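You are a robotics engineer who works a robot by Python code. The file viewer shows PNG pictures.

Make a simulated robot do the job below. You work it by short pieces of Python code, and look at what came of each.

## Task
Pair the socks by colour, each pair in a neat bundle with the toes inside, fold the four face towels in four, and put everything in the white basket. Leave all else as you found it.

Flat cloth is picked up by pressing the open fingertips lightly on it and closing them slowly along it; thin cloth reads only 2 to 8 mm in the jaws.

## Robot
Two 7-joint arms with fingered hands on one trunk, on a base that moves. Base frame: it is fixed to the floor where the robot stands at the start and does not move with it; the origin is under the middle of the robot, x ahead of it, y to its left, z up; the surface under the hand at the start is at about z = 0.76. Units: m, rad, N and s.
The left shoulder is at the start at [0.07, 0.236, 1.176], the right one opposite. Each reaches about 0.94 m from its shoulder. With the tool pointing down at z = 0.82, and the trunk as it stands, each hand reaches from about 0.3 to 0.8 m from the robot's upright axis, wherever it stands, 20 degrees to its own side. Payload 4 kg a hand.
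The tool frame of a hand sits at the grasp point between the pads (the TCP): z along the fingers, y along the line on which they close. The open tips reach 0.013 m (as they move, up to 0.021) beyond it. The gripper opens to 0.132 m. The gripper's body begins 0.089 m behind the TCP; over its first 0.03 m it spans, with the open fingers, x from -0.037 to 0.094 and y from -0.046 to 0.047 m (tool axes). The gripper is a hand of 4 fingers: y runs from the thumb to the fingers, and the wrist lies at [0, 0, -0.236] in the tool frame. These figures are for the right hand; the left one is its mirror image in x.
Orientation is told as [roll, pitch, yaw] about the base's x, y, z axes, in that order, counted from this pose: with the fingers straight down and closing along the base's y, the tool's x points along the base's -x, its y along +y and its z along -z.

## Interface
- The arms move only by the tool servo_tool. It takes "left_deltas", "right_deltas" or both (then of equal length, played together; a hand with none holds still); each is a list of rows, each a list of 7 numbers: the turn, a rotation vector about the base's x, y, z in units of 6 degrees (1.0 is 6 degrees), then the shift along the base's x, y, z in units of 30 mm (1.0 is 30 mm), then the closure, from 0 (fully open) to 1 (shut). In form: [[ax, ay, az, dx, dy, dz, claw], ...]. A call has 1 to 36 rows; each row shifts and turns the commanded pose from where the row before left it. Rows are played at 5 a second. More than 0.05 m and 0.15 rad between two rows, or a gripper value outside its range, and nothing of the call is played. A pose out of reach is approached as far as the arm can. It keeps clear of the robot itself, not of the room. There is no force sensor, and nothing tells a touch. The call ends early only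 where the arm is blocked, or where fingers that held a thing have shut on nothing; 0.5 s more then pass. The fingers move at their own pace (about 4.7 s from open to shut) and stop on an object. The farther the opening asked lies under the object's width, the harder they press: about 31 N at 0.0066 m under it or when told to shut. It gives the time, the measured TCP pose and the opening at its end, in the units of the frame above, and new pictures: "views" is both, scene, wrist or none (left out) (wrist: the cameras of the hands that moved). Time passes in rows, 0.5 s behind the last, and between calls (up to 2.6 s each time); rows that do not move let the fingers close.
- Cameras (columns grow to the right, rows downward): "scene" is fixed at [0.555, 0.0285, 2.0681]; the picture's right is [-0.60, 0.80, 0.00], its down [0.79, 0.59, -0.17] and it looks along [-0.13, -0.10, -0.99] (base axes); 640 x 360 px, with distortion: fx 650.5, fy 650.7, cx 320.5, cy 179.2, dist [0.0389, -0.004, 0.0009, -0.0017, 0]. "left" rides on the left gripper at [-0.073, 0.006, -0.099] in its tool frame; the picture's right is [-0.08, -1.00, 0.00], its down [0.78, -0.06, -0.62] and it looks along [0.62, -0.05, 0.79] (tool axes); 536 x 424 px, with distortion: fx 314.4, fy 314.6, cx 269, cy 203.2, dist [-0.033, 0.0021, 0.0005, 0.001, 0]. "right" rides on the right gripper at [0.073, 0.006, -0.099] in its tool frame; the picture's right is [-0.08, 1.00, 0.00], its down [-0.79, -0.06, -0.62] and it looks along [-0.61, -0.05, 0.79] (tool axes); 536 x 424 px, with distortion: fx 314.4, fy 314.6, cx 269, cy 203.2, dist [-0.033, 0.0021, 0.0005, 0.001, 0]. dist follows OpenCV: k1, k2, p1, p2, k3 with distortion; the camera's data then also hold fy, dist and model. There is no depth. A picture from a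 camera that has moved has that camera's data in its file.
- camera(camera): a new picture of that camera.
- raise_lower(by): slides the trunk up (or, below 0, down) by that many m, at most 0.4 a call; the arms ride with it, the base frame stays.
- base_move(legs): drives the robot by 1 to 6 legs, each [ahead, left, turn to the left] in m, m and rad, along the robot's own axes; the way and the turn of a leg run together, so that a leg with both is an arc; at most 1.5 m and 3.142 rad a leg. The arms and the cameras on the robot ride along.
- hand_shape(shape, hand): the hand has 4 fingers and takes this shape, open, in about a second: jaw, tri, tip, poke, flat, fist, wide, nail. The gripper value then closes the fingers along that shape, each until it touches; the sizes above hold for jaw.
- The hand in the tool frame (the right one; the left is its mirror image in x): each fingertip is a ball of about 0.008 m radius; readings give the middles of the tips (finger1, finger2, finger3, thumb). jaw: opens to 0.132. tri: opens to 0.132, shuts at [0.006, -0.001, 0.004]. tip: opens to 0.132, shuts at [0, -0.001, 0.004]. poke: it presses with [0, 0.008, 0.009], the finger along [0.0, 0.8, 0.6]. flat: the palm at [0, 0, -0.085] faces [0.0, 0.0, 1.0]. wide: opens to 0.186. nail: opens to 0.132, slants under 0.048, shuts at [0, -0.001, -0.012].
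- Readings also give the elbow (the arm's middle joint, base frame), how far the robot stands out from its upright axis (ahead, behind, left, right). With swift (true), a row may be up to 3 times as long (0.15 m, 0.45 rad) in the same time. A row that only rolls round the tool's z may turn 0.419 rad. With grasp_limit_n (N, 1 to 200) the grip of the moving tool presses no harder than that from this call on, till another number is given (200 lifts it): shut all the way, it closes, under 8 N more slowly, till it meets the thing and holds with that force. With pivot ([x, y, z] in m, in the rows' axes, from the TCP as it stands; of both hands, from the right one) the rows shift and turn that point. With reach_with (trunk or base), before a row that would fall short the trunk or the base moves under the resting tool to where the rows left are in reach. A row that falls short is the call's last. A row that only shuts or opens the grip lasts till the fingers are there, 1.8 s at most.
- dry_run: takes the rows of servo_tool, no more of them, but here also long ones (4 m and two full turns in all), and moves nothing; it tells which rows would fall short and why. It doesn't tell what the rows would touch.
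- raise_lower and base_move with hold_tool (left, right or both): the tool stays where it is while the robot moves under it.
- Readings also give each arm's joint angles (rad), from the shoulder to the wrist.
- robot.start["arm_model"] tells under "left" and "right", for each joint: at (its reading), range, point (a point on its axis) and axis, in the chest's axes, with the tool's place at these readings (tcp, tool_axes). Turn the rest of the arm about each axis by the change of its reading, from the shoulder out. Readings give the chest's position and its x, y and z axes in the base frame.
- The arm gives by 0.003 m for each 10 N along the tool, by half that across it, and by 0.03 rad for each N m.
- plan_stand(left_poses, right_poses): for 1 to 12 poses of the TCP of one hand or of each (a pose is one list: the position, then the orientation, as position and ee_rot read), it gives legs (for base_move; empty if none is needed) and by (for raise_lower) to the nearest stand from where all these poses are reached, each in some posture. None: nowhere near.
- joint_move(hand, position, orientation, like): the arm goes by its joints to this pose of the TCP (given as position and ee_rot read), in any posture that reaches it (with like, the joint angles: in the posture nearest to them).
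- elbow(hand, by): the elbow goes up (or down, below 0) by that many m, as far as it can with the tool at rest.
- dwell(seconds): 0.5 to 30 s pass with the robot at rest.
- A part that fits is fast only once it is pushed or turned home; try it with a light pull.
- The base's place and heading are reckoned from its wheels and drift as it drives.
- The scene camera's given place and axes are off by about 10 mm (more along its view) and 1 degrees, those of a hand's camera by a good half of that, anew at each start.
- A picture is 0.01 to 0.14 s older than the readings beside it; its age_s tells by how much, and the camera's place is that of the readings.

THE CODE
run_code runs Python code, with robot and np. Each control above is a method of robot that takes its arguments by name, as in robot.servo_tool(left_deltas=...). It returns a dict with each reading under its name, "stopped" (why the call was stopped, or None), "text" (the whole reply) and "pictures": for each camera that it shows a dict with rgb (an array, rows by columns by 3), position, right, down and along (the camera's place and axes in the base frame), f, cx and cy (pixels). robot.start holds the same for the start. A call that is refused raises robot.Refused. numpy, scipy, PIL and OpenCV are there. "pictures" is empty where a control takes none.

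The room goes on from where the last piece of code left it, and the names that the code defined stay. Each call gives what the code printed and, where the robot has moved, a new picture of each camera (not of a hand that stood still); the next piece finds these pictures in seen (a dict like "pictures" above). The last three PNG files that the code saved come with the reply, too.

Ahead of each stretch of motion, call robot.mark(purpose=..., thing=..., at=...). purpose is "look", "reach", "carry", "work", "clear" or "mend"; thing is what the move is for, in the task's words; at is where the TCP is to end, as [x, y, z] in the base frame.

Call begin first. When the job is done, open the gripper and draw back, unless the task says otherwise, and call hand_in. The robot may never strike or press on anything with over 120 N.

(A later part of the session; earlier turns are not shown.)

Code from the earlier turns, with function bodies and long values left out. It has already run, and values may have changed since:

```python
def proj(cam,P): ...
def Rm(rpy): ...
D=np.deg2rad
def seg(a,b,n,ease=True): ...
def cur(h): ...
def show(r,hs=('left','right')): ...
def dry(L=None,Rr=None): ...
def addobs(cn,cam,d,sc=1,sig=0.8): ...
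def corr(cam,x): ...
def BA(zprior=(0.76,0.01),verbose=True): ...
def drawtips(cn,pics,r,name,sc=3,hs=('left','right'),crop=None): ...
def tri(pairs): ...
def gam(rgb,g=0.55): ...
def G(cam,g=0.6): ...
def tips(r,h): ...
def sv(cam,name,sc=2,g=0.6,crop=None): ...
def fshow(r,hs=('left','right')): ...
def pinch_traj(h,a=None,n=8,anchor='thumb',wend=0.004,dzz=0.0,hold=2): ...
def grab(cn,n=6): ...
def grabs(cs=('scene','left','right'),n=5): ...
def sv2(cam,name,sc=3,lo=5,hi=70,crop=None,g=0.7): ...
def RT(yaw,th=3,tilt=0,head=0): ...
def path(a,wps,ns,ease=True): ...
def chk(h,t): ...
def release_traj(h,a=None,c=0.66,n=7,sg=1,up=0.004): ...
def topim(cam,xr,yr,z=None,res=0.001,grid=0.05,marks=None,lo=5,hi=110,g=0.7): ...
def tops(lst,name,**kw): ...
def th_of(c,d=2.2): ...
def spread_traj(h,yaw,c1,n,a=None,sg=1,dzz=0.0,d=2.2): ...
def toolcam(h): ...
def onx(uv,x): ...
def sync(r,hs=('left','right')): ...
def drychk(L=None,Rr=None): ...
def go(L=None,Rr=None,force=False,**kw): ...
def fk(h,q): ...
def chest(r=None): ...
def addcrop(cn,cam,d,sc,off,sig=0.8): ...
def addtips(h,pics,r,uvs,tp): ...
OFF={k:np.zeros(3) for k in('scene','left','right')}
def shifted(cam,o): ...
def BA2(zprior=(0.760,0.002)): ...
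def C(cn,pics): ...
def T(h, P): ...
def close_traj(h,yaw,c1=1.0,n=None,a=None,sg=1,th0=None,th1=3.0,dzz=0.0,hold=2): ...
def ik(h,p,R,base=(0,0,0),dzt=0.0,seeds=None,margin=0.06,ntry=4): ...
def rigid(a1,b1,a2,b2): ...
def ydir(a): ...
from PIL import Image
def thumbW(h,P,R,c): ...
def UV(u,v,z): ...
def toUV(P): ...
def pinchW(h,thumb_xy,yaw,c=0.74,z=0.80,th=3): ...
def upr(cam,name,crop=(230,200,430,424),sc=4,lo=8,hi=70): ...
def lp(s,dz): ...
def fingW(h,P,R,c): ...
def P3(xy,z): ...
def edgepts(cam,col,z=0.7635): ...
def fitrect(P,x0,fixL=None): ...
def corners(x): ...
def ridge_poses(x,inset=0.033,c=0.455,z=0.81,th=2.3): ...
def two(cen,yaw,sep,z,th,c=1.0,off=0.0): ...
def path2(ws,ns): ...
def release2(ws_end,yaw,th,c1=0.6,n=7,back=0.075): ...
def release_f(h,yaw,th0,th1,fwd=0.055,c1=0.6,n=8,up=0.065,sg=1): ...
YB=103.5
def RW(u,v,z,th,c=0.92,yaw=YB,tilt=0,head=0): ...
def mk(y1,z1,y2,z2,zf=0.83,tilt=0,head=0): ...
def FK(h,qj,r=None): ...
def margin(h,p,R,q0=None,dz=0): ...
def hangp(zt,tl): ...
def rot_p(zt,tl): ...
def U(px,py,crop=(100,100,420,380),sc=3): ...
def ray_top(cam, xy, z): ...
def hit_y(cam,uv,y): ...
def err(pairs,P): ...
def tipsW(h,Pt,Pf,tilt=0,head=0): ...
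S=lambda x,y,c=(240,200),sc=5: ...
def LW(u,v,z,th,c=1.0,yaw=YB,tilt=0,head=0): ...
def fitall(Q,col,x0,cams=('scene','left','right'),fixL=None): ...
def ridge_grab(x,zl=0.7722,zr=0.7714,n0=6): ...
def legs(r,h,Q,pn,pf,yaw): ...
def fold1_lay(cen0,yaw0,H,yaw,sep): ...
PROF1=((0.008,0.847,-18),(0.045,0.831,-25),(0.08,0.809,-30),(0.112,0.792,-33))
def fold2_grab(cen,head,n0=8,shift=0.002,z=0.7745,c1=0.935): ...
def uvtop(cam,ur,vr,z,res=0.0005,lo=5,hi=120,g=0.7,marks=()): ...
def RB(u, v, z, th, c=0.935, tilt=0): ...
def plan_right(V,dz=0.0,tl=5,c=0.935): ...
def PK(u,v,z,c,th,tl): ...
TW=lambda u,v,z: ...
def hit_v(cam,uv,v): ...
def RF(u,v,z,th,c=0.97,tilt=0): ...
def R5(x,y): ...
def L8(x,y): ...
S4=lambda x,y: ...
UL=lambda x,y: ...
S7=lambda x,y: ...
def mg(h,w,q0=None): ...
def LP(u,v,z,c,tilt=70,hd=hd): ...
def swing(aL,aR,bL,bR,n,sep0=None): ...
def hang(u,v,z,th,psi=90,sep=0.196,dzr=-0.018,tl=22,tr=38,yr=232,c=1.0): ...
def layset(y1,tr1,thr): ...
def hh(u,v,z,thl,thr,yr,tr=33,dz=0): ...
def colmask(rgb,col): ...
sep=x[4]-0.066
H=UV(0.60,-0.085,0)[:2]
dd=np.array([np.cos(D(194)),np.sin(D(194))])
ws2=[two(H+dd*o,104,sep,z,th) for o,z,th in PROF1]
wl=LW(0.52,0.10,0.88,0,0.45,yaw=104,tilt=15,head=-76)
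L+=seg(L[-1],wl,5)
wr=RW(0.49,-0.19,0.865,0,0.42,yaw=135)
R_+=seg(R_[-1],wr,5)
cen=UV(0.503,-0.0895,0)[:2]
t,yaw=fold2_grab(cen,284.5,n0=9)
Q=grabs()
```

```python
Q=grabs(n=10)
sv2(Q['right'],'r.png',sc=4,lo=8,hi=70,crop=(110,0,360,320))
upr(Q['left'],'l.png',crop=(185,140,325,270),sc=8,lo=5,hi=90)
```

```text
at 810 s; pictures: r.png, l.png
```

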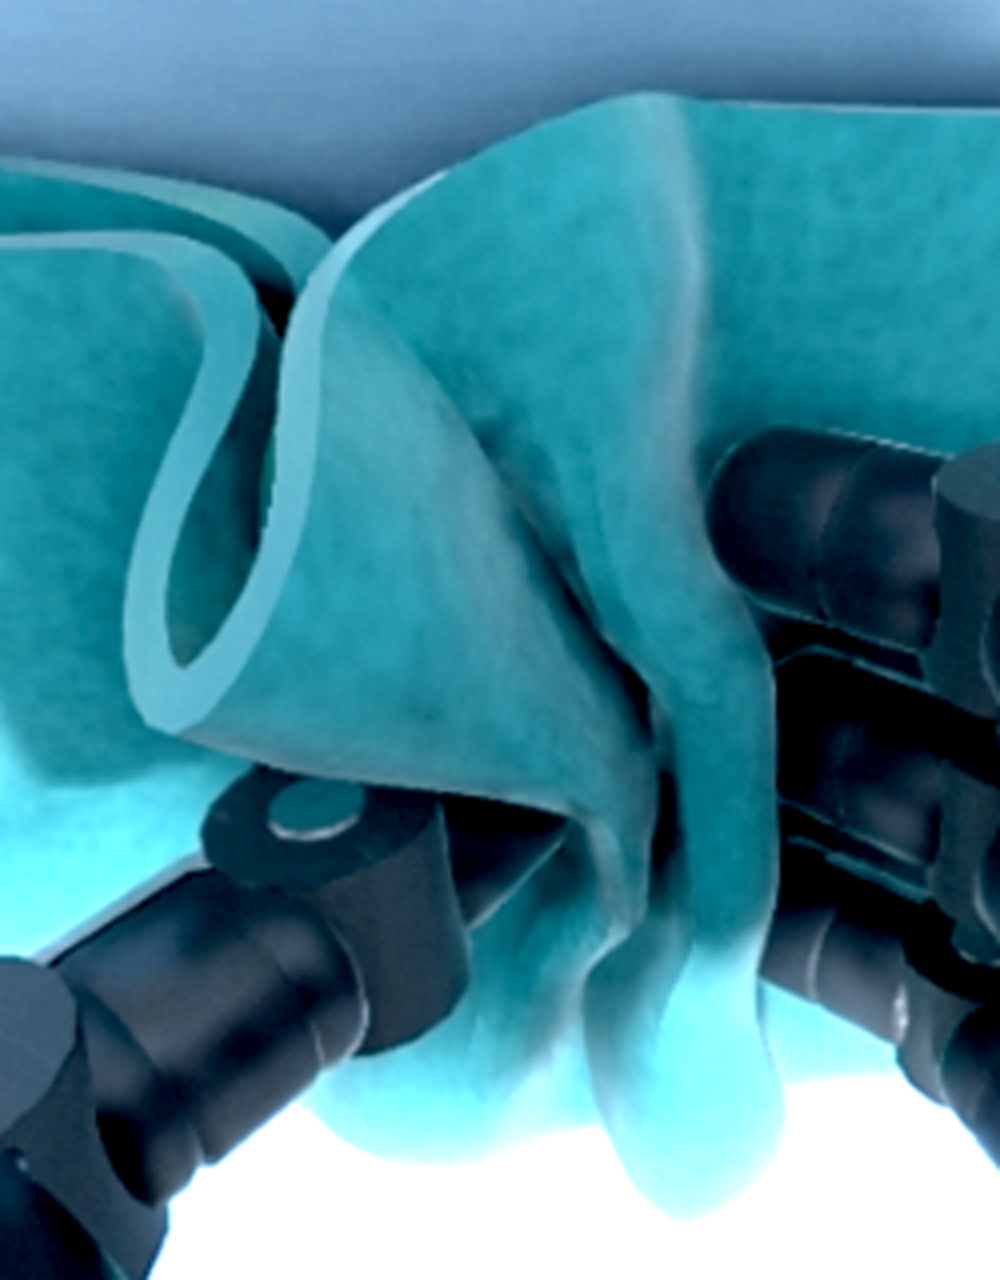

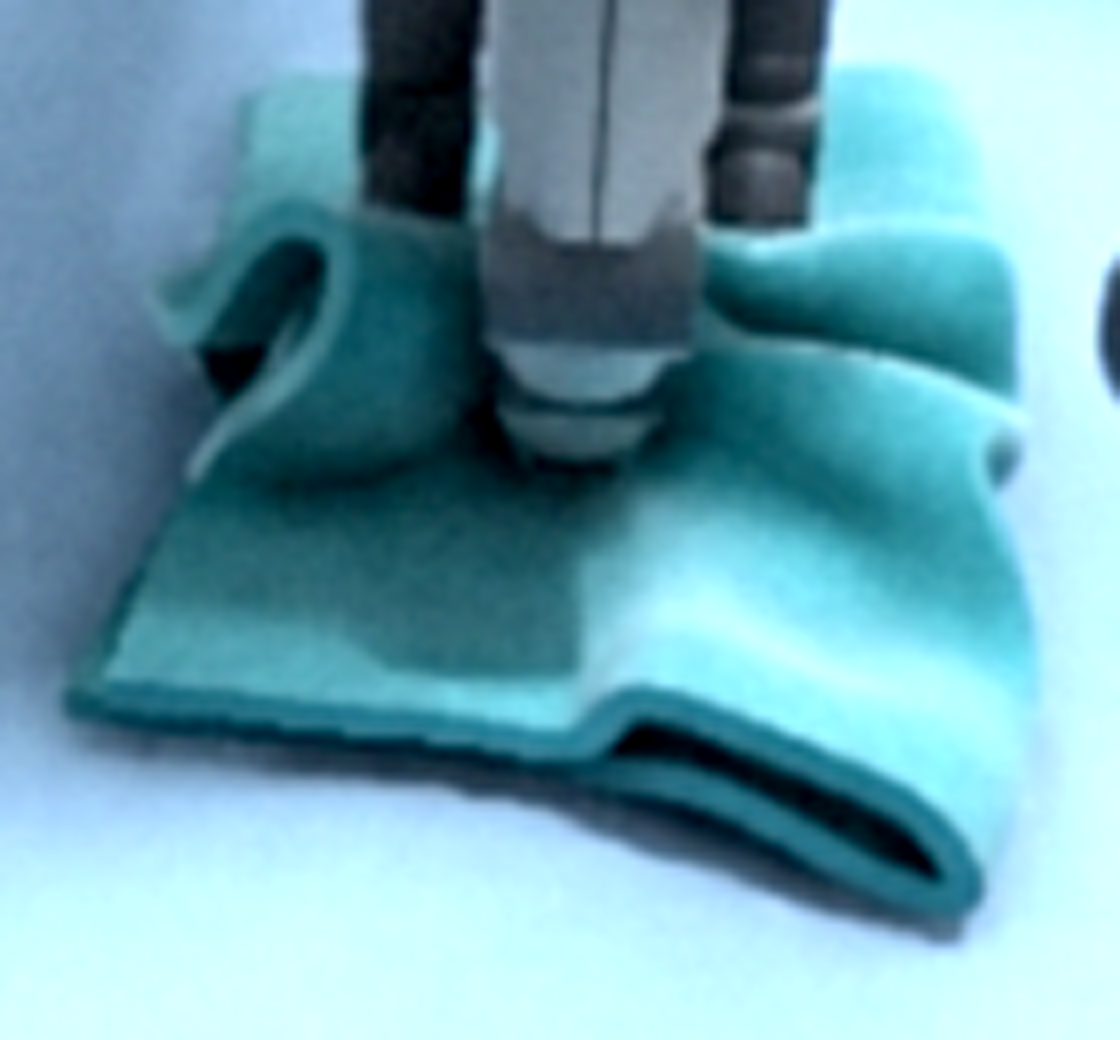

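```python
a=cur('right')
w=[(a[0]+np.array([0,0,0.001]),RT(yaw,3),0.68),(a[0]+np.array([0,0,0.014]),RT(yaw,2),0.45)]
t=path(a,w,[6,5])
robot.mark(purpose='mend',thing='teal face towel, second fold',at=[float(v) for v in t[-1][0]])
r=go(None,t)
Q=grabs()
upr(Q['left'],'l.png',crop=(175,110,335,290),sc=6,lo=5,hi=90)
sv2(Q['right'],'r.png',sc=2,lo=5,hi=90)
Image.fromarray(np.hstack([uvtop(C(c,Q),(0.40,0.64),(-0.25,0.08),0.769,res=0.0005,lo=15,hi=110) for c in ('scene','right')])).save('t.png')
```

```text
right pos [0.5122, 0.0416, 0.7906] err [0.003  0.0038 0.0021] rot [   0.9   -0.3 -165.6] w 0.0711 elb [0.523, -0.2039, 1.2372]
t 812.5 stopped None chest [0.0642, 0.0526, 1.1711]
right tips(tool mm) [[43.9, 5.0], [43.7, 4.9], [43.4, 5.8], [-45.5, 2.3]] tipz [0.7782 0.7784 0.7776 0.7796]
at 812 s; pictures: scene, right, l.png, r.png, t.png
```

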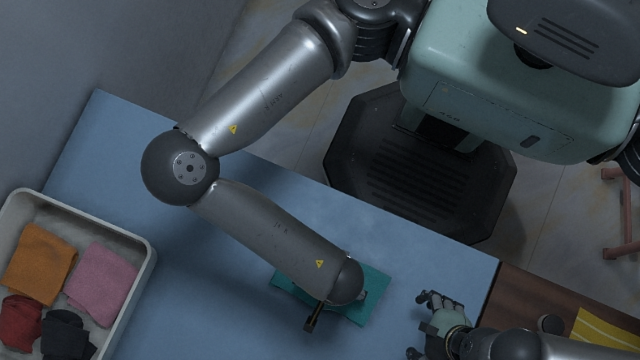

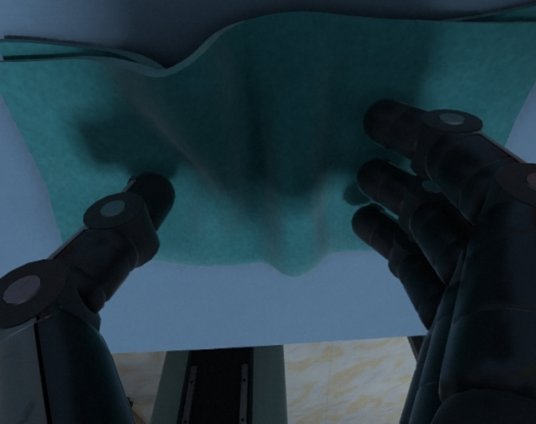

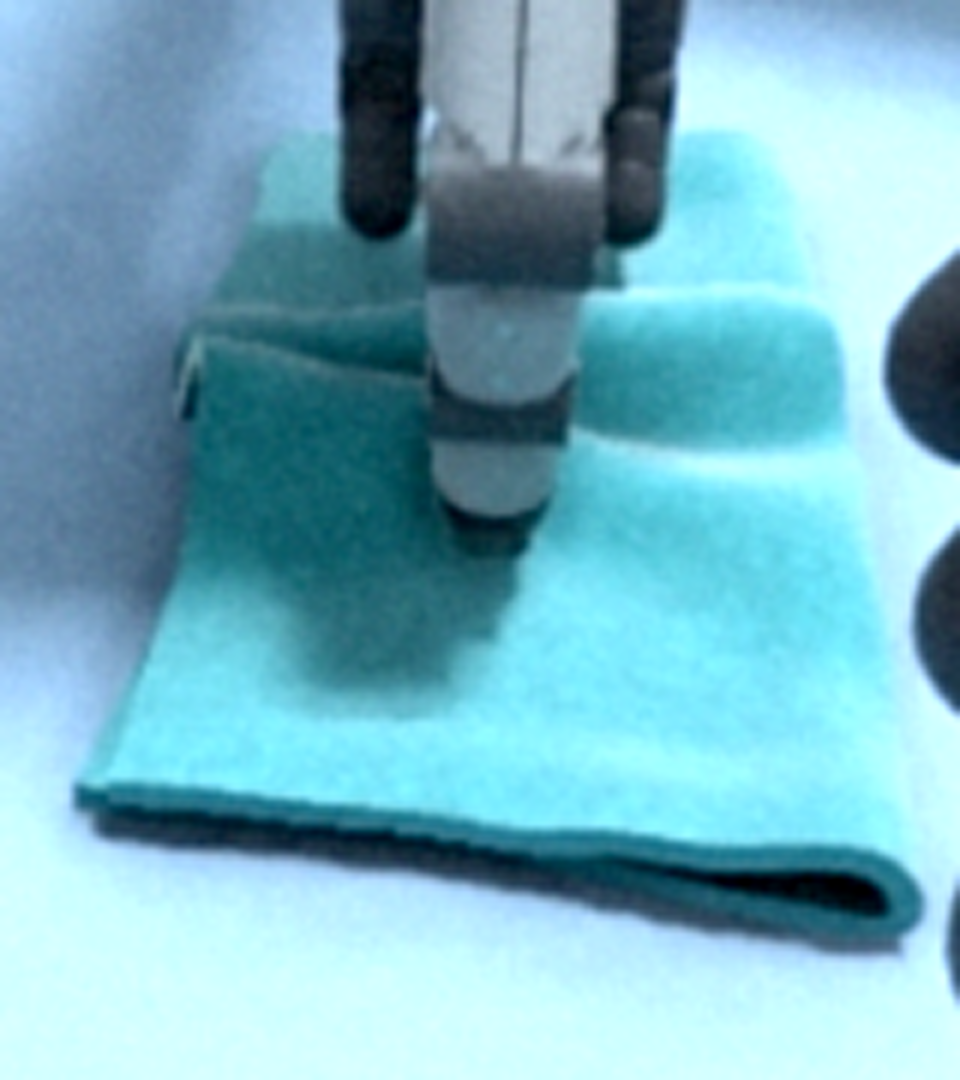

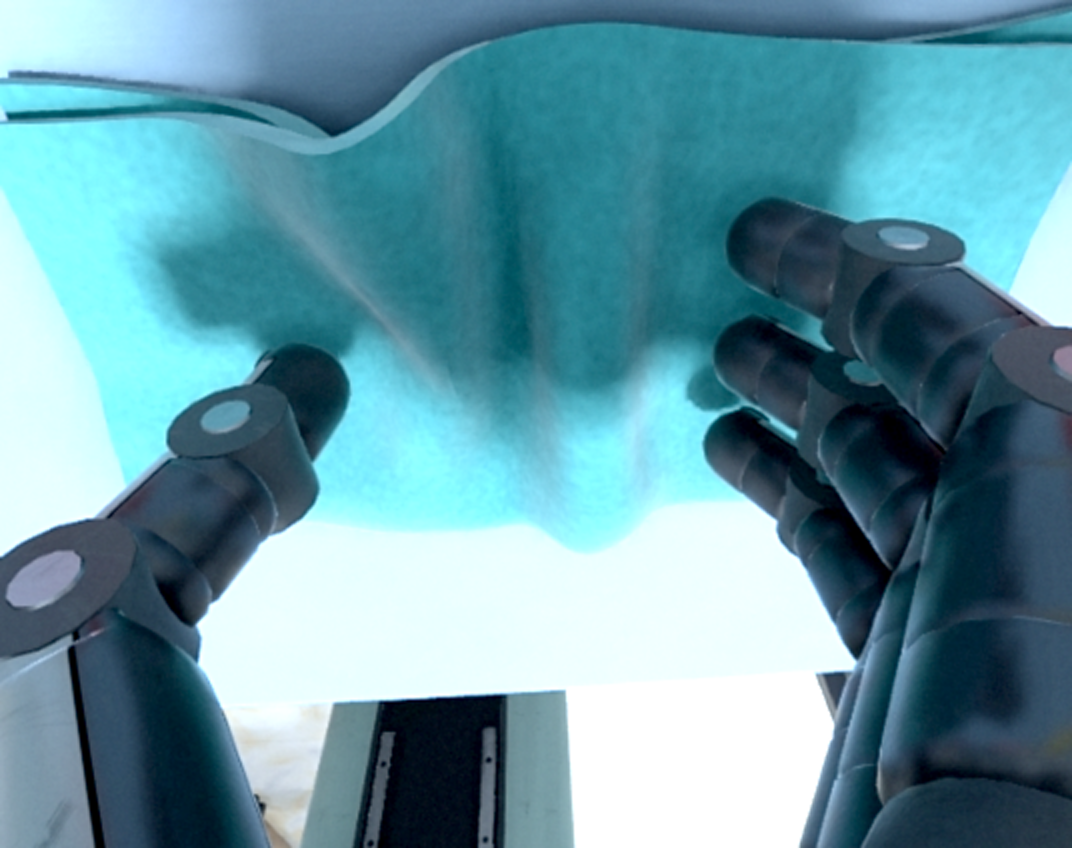

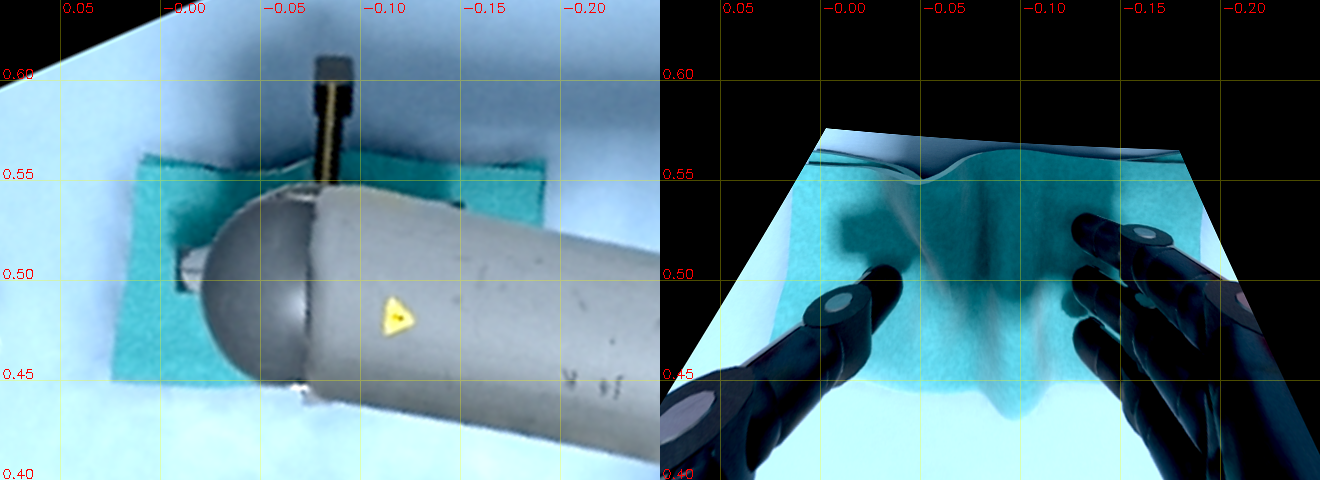

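```python
P=UV(0.503,-0.0875,0.7745); q=T('right',P); q[2]=0.7742
g=(q,RT(yaw,1.8),0.63); pre=(q+np.array([0,0,0.013]),g[1],0.63)
t=path(cur('right'),[pre,g],[4,3])+[g]
t+=close_traj('right',yaw,0.95,n=10,a=g,sg=0,th0=1.8,th1=4.0,hold=3)
robot.mark(purpose='reach',thing='teal face towel, second fold',at=[float(v) for v in t[-1][0]])
r=go(None,t)
Q=grabs()
upr(Q['left'],'l.png',crop=(175,110,335,290),sc=6,lo=5,hi=90)
sv2(Q['right'],'r.png',sc=2,lo=5,hi=90)
Image.fromarray(np.hstack([uvtop(C(c,Q),(0.40,0.64),(-0.25,0.08),0.769,res=0.0005,lo=15,hi=110) for c in ('scene','right')])).save('t.png')
```

```text
right pos [0.512, 0.0417, 0.7774] err [0.0027 0.0039 0.0032] rot [   2.9    0.  -165.7] w 0.017 elb [0.5258, -0.1881, 1.234]
t 817.7 stopped None chest [0.0638, 0.0529, 1.1701]
right tips(tool mm) [[13.5, 3.8], [17.3, 5.1], [14.3, 5.0], [-11.7, 0.7]] tipz [0.7663 0.7652 0.7651 0.7681]
at 818 s; pictures: scene, right, l.png, r.png, t.png
```

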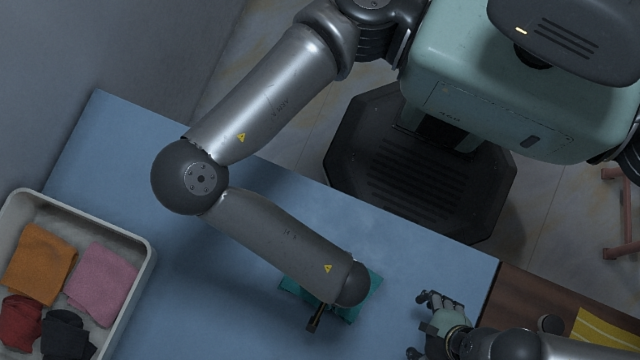

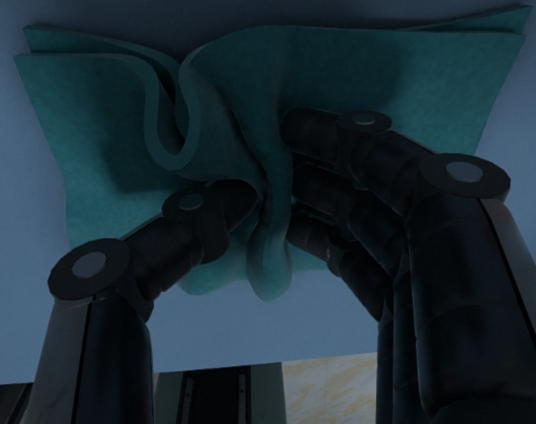

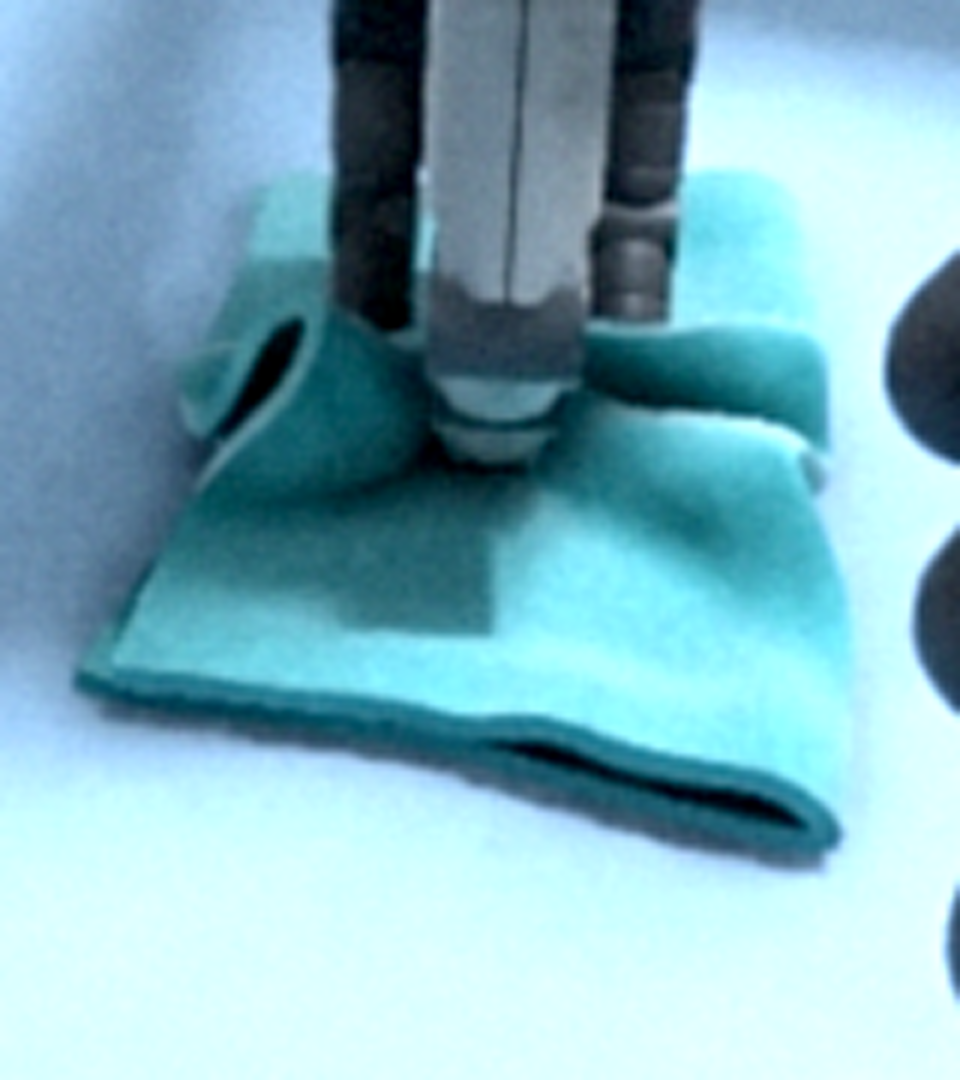

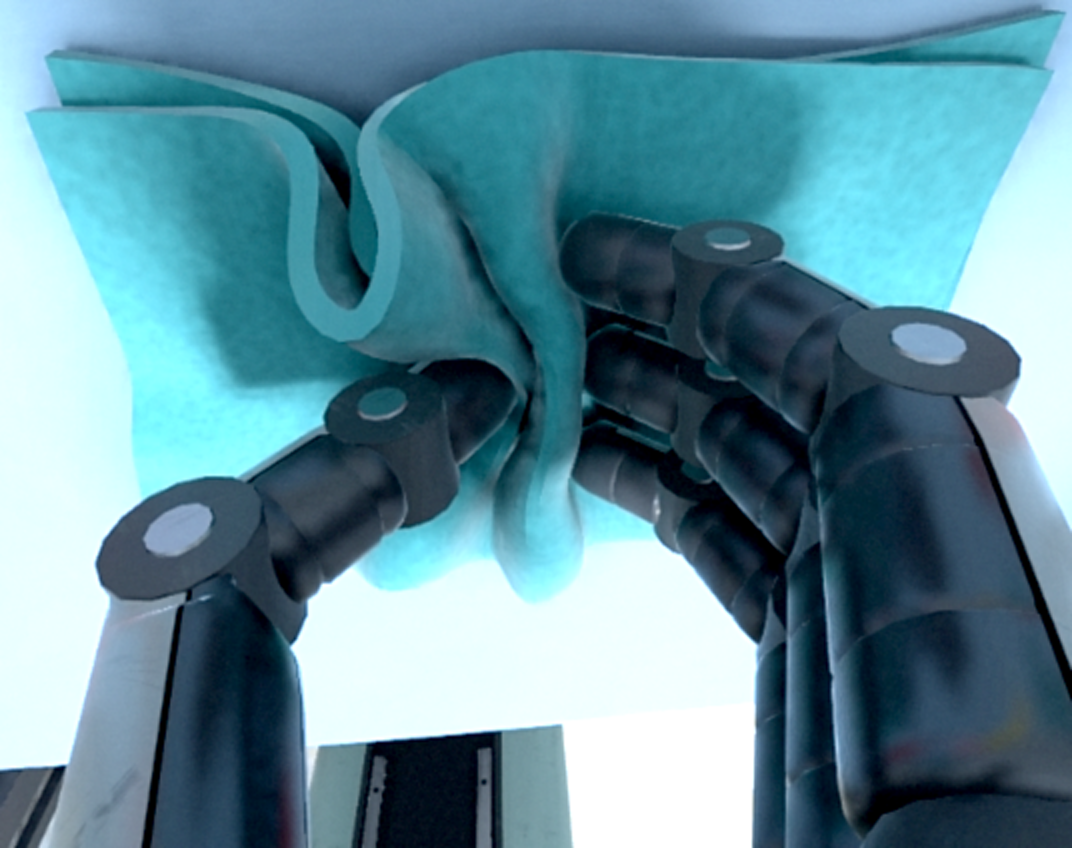

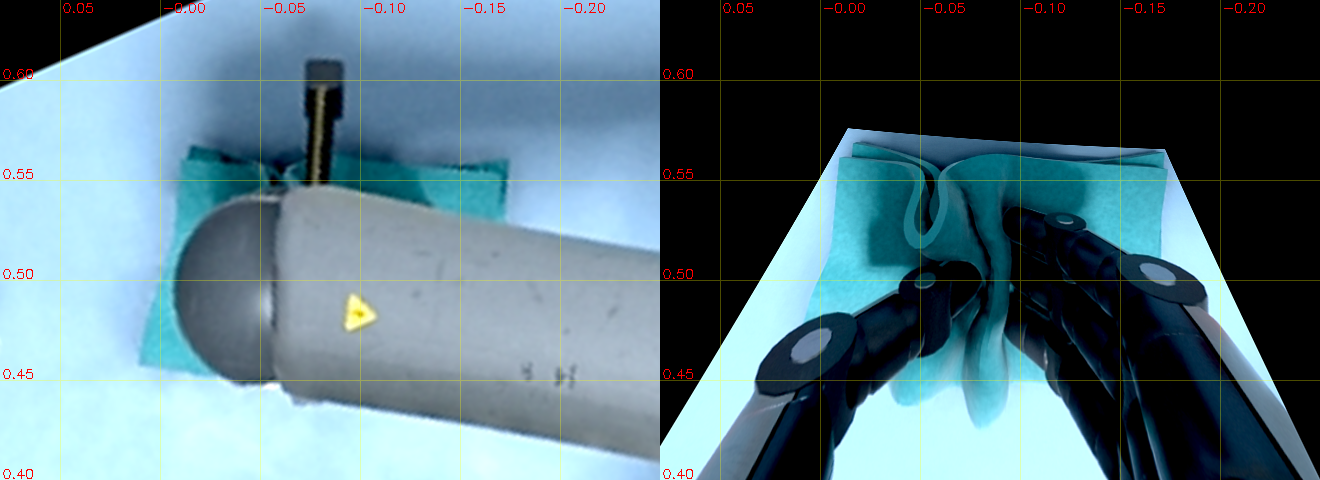

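```python
a=cur('right')
w=[RW(0.505,-0.09,0.83,2,0.95,yaw=185),RW(0.54,-0.14,0.89,-6,0.95,yaw=140),RW(0.585,-0.20,0.92,-14,0.95,yaw=103.5)]
t=path(a,w,[4,6,6])
robot.mark(purpose='carry',thing='teal face towel',at=[float(v) for v in RW(0.673,-0.484,0.815,0)[0]])
r=go(None,t)
Q=grabs()
upr(Q['left'],'l.png',crop=(250,250,400,410),sc=6,lo=5,hi=90)
sv2(Q['right'],'r.png',sc=2,lo=5,hi=90)
sv2(Q['scene'],'s.png',sc=5,lo=15,hi=120,crop=(160,220,340,360))
```

```text
right pos [0.6184, -0.0493, 0.9202] err [0.0031 0.0031 0.0022] rot [-1.480e+01 -1.000e-01  1.033e+02] w 0.0085 elb [0.4661, -0.3368, 1.2761]
t 821.4 stopped None chest [0.0641, 0.052, 1.1709]
right tips(tool mm) [[9.7, 4.2], [16.0, 5.9], [10.2, 4.2], [-9.8, 2.1]] tipz [0.9056 0.9024 0.9056 0.9127]
at 822 s; pictures: scene, right, l.png, r.png, s.png
```

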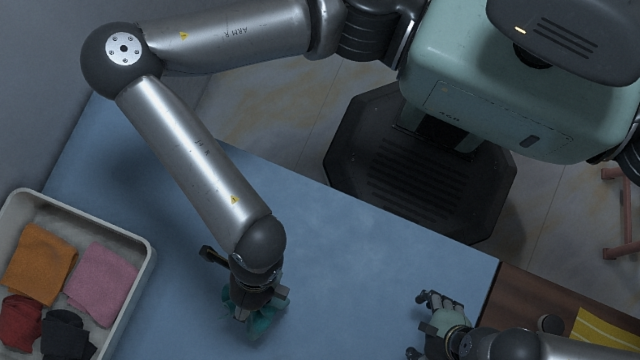

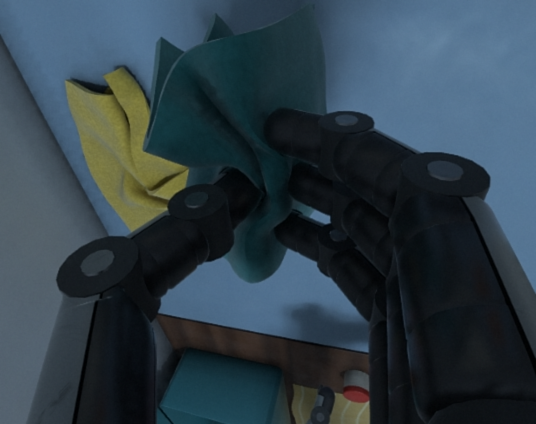

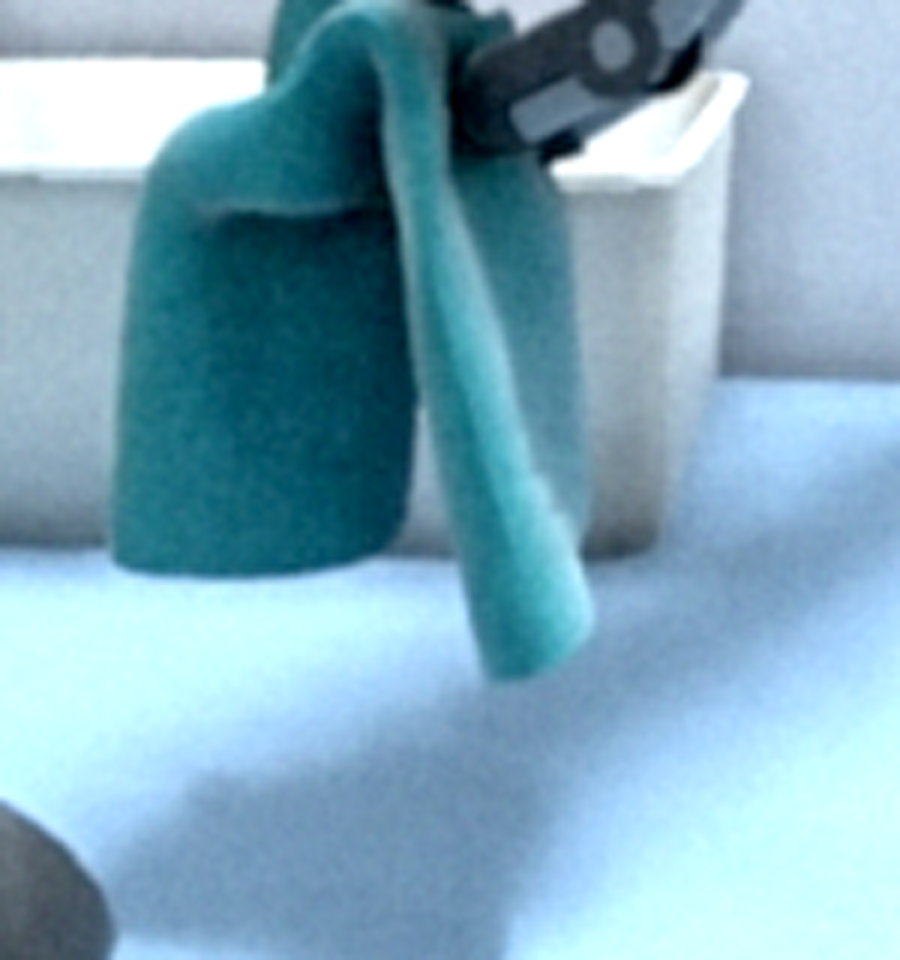

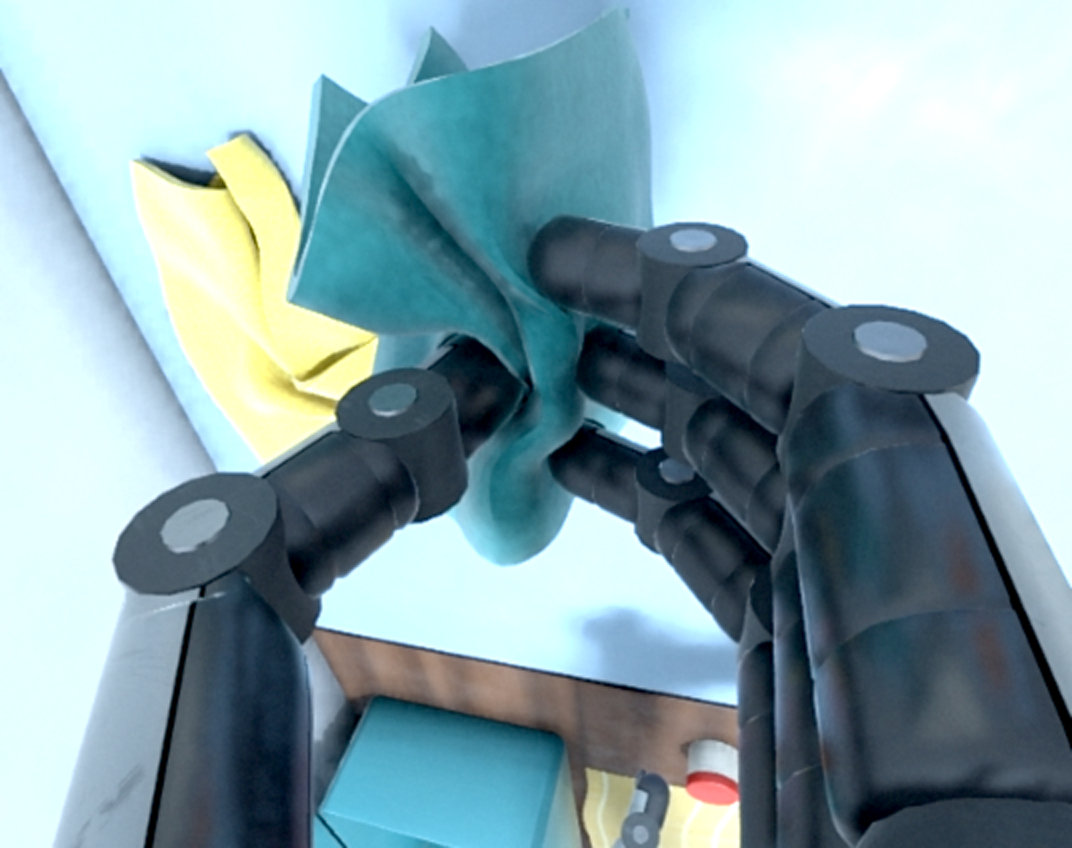

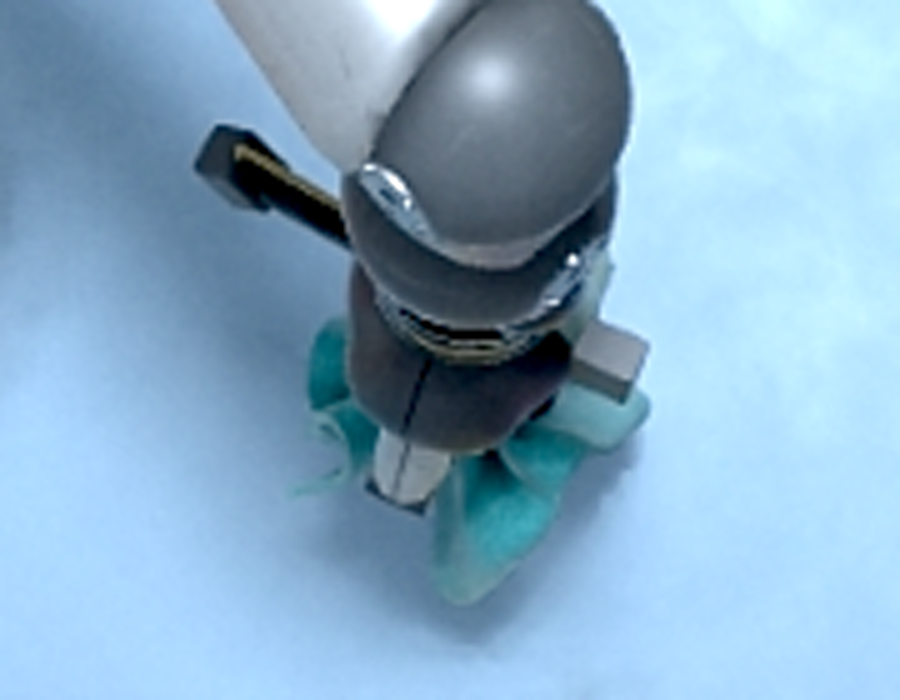

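```python
cs,cl,cr=C('scene',Q),C('left',Q),C('right',Q)
UL=lambda x,y: U(x,y,(250,250,400,410),6)
S5=lambda x,y:(160+x/5-0.5,220+y/5-0.5)
pin=np.array(r['right_position'])+OFF['right']; print('tcp',toUV(pin).round(4),pin[2])
for nm,prs in (('lead tube',[(cl,UL(560,660)),(cs,S5(645,415))]),('trail tube',[(cl,UL(115,560)),(cs,S5(460,600))]),('lead free',[(cr,(627/2,10/2)),(cs,S5(335,322))]),('trail free',[(cr,(322/2,76/2)),(cs,S5(292,492))])):
    P=tri(prs); print(nm,toUV(P).round(4),P[2].round(4),[np.round(proj(c,P)-np.array(p),1) for c,p in prs])
Image.fromarray(uvtop(cs,(0.56,0.84),(-0.70,-0.38),0.785,res=0.0004,lo=15,hi=130)).save('t.png')
```

```text
tcp [ 0.5894 -0.1981] 0.9198473240928845
lead tube [ 0.5735 -0.1395] 0.831 [array([1.1, 0. ]), array([ 0.2, -0.6])]
trail tube [ 0.6643 -0.1732] 0.8345 [array([-1.7,  0. ]), array([-0.1,  1.1])]
lead free [ 0.5849 -0.2546] 0.8553 [array([-10.1,  -4. ]), array([ 1.9, -1.8])]
trail free [ 0.6498 -0.2439] 0.8685 [array([1.6, 2. ]), array([-0.6,  0. ])]
at 822 s; pictures: t.png
```

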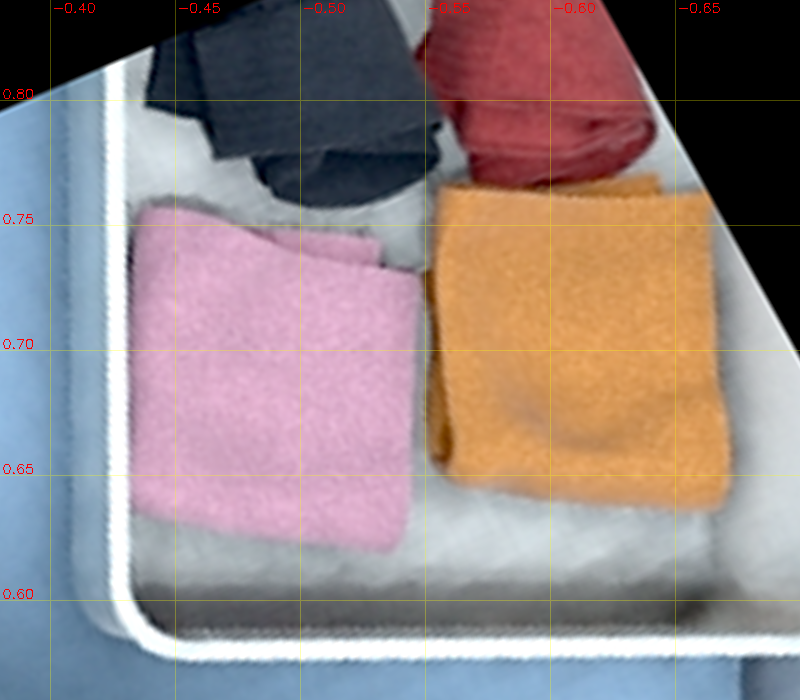

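```python
V=-0.487; c=0.95
w=[RW(0.63,-0.29,0.975,-14,c),RW(0.71,-0.42,0.985,-16,c),RW(0.752,V,0.94,-21,c),RW(0.757,V,0.878,-24,c),RW(0.742,V,0.866,-24,c),RW(0.712,V,0.856,-20,c)]
t=path(cur('right'),w,[4,5,4,5,3,3])
r=go(None,t)
Q=grabs(('scene','right'))
sv2(Q['right'],'r.png',sc=2,lo=5,hi=90)
sv2(Q['scene'],'s.png',sc=5,lo=15,hi=120,crop=(0,200,180,360))
```

```text
right pos [0.8091, -0.2986, 0.8553] err [0.0034 0.0033 0.0013] rot [-2.090e+01  1.000e-01  1.034e+02] w 0.0075 elb [0.4302, -0.4033, 1.215]
t 827.4 stopped None chest [0.0643, 0.0514, 1.1701]
right tips(tool mm) [[11.2, 4.6], [15.0, 5.9], [11.4, 4.5], [-12.6, 4.3]] tipz [0.8391 0.8364 0.839  0.8478]
at 828 s; pictures: scene, right, r.png, s.png
```

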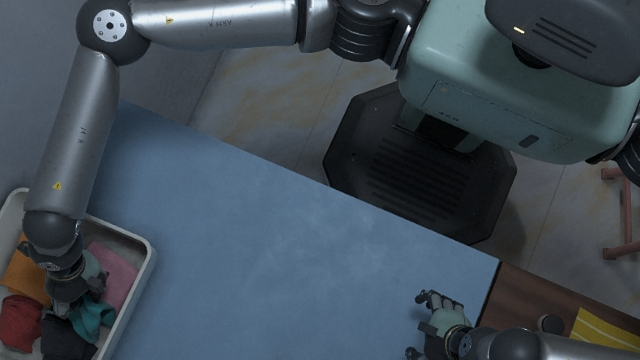

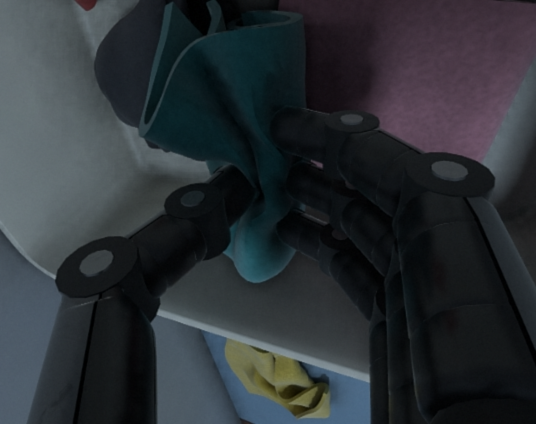

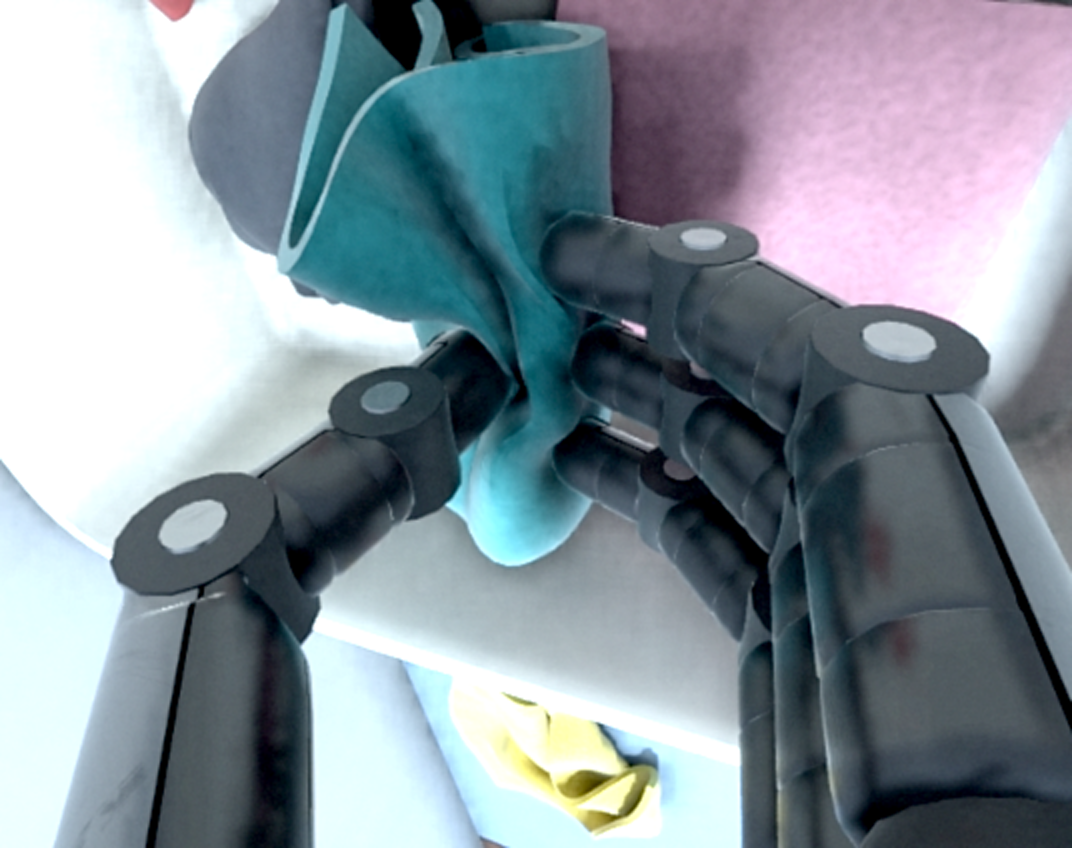

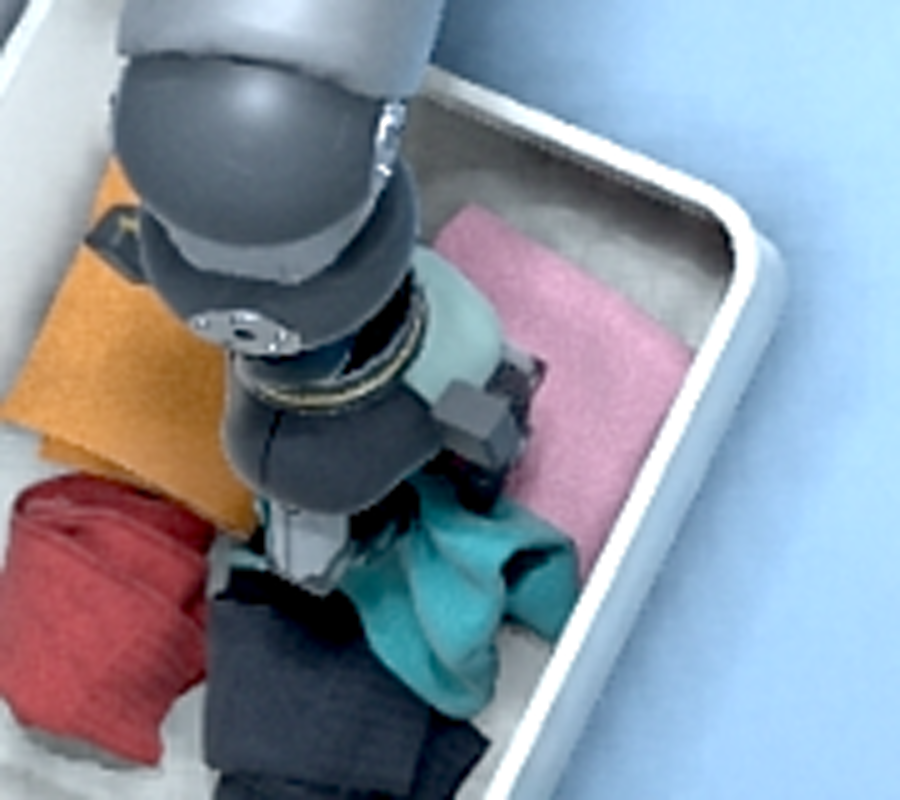

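```python
w=[RW(0.688,V,0.845,-14,c),RW(0.670,V,0.83,-8,c),RW(0.664,V,0.816,-4,c)]
t=path(cur('right'),w,[3,3,3])
r=go(None,t)
Q=grabs(('scene','right'))
sv2(Q['right'],'r.png',sc=2,lo=5,hi=90)
sv2(Q['scene'],'s.png',sc=5,lo=15,hi=120,crop=(0,200,180,360))
```

```text
right pos [0.7624, -0.3101, 0.815] err [0.0033 0.003  0.001 ] rot [-4.800e+00  1.000e-01  1.034e+02] w 0.0054 elb [0.462, -0.3669, 1.2101]
t 829.8 stopped None chest [0.0645, 0.0518, 1.1701]
right tips(tool mm) [[12.2, 6.2], [15.0, 5.9], [11.4, 4.5], [-12.6, 4.3]] tipz [0.7998 0.7999 0.8015 0.8038]
at 830 s; pictures: scene, right, r.png, s.png
```

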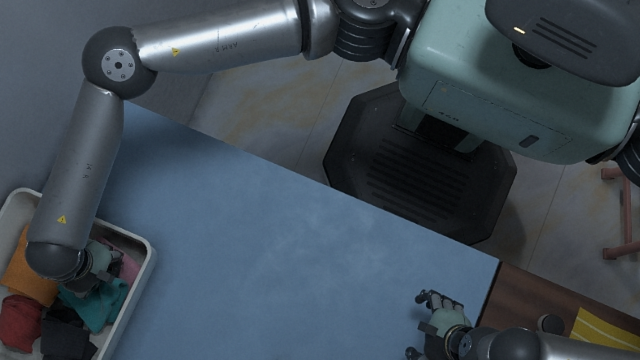

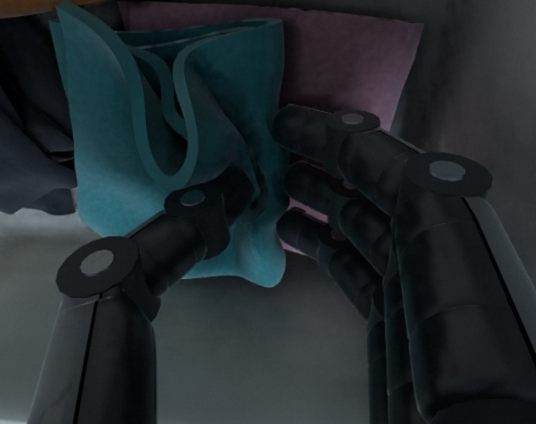

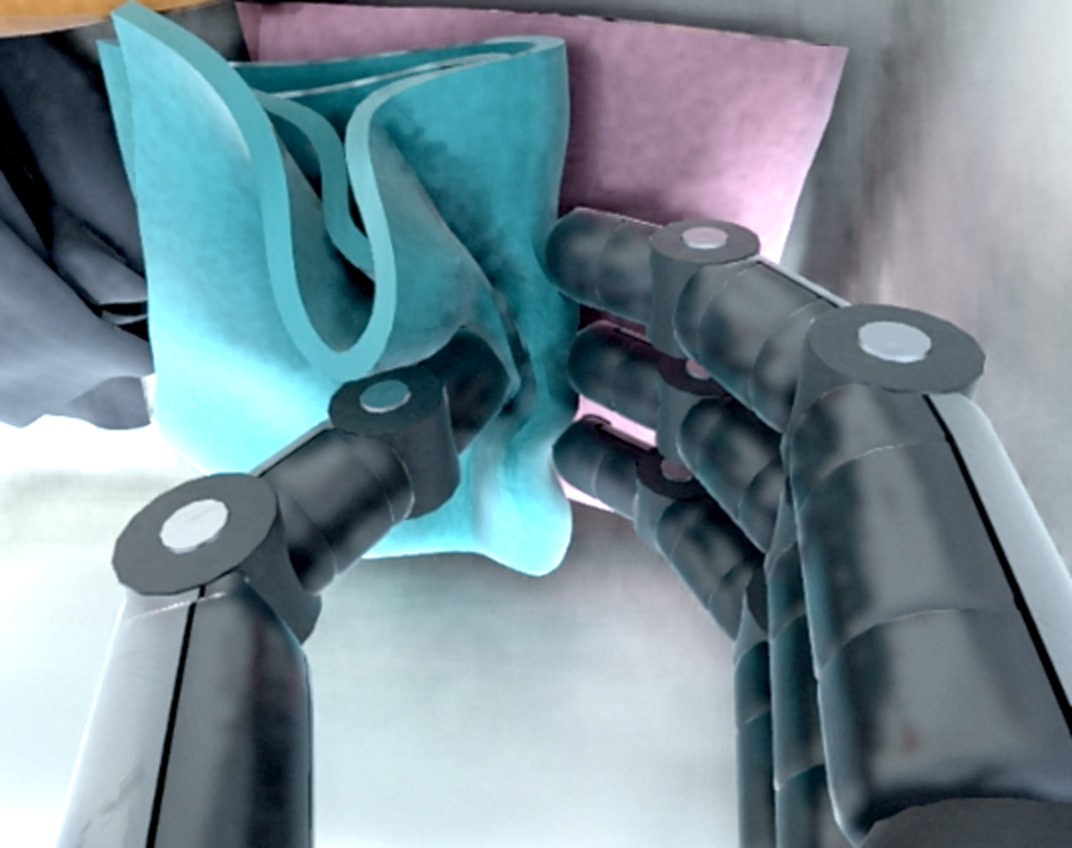

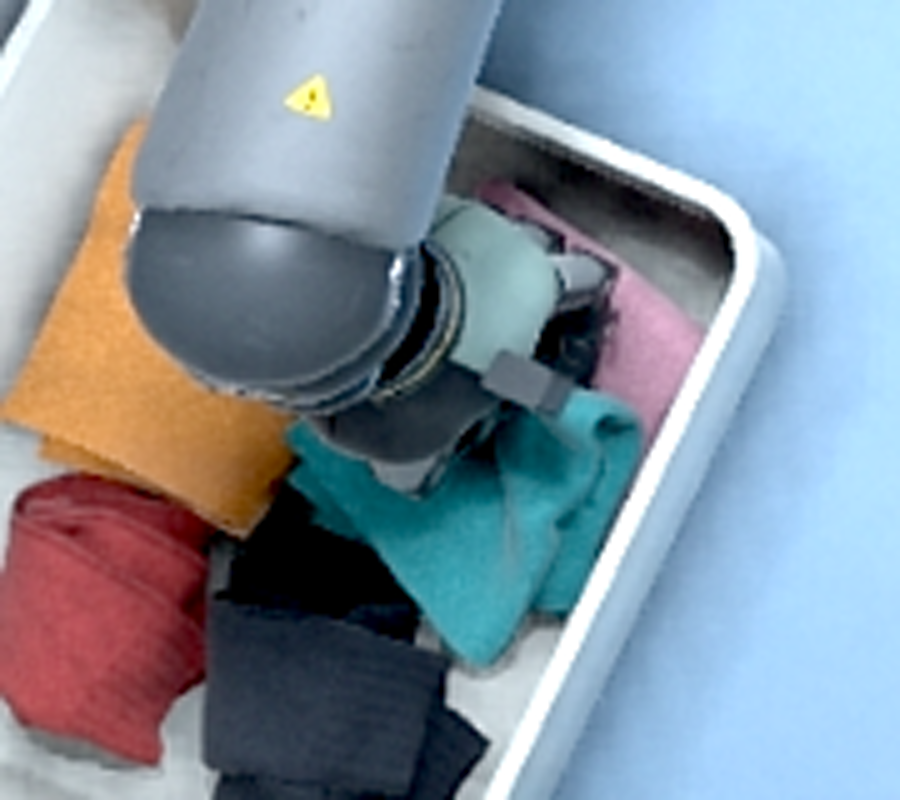

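```python
w=[RW(0.660,V,0.819,4,0.80),RW(0.654,V,0.829,13,0.66),RW(0.656,V,0.857,13,0.62),RW(0.675,V-0.01,0.90,2,0.5)]
t=path(cur('right'),w,[5,4,3,4])
robot.mark(purpose='clear',thing='teal face towel',at=[float(v) for v in t[-1][0]])
r=go(None,t)
Q=grabs(('scene','right'))
sv2(Q['right'],'r.png',sc=2,lo=5,hi=90)
sv2(Q['scene'],'s.png',sc=5,lo=15,hi=120,crop=(0,200,180,360))
```

```text
right pos [0.7748, -0.3176, 0.8996] err [0.0027 0.0026 0.0016] rot [ 1.500e+00 -1.000e-01  1.034e+02] w 0.0656 elb [0.4881, -0.3132, 1.2471]
t 834.4 stopped None chest [0.0648, 0.0516, 1.1715]
right tips(tool mm) [[40.7, 6.0], [40.8, 5.1], [40.1, 4.9], [-42.9, 4.5]] tipz [0.8866 0.8876 0.8878 0.886 ]
at 834 s; pictures: scene, right, r.png, s.png
```

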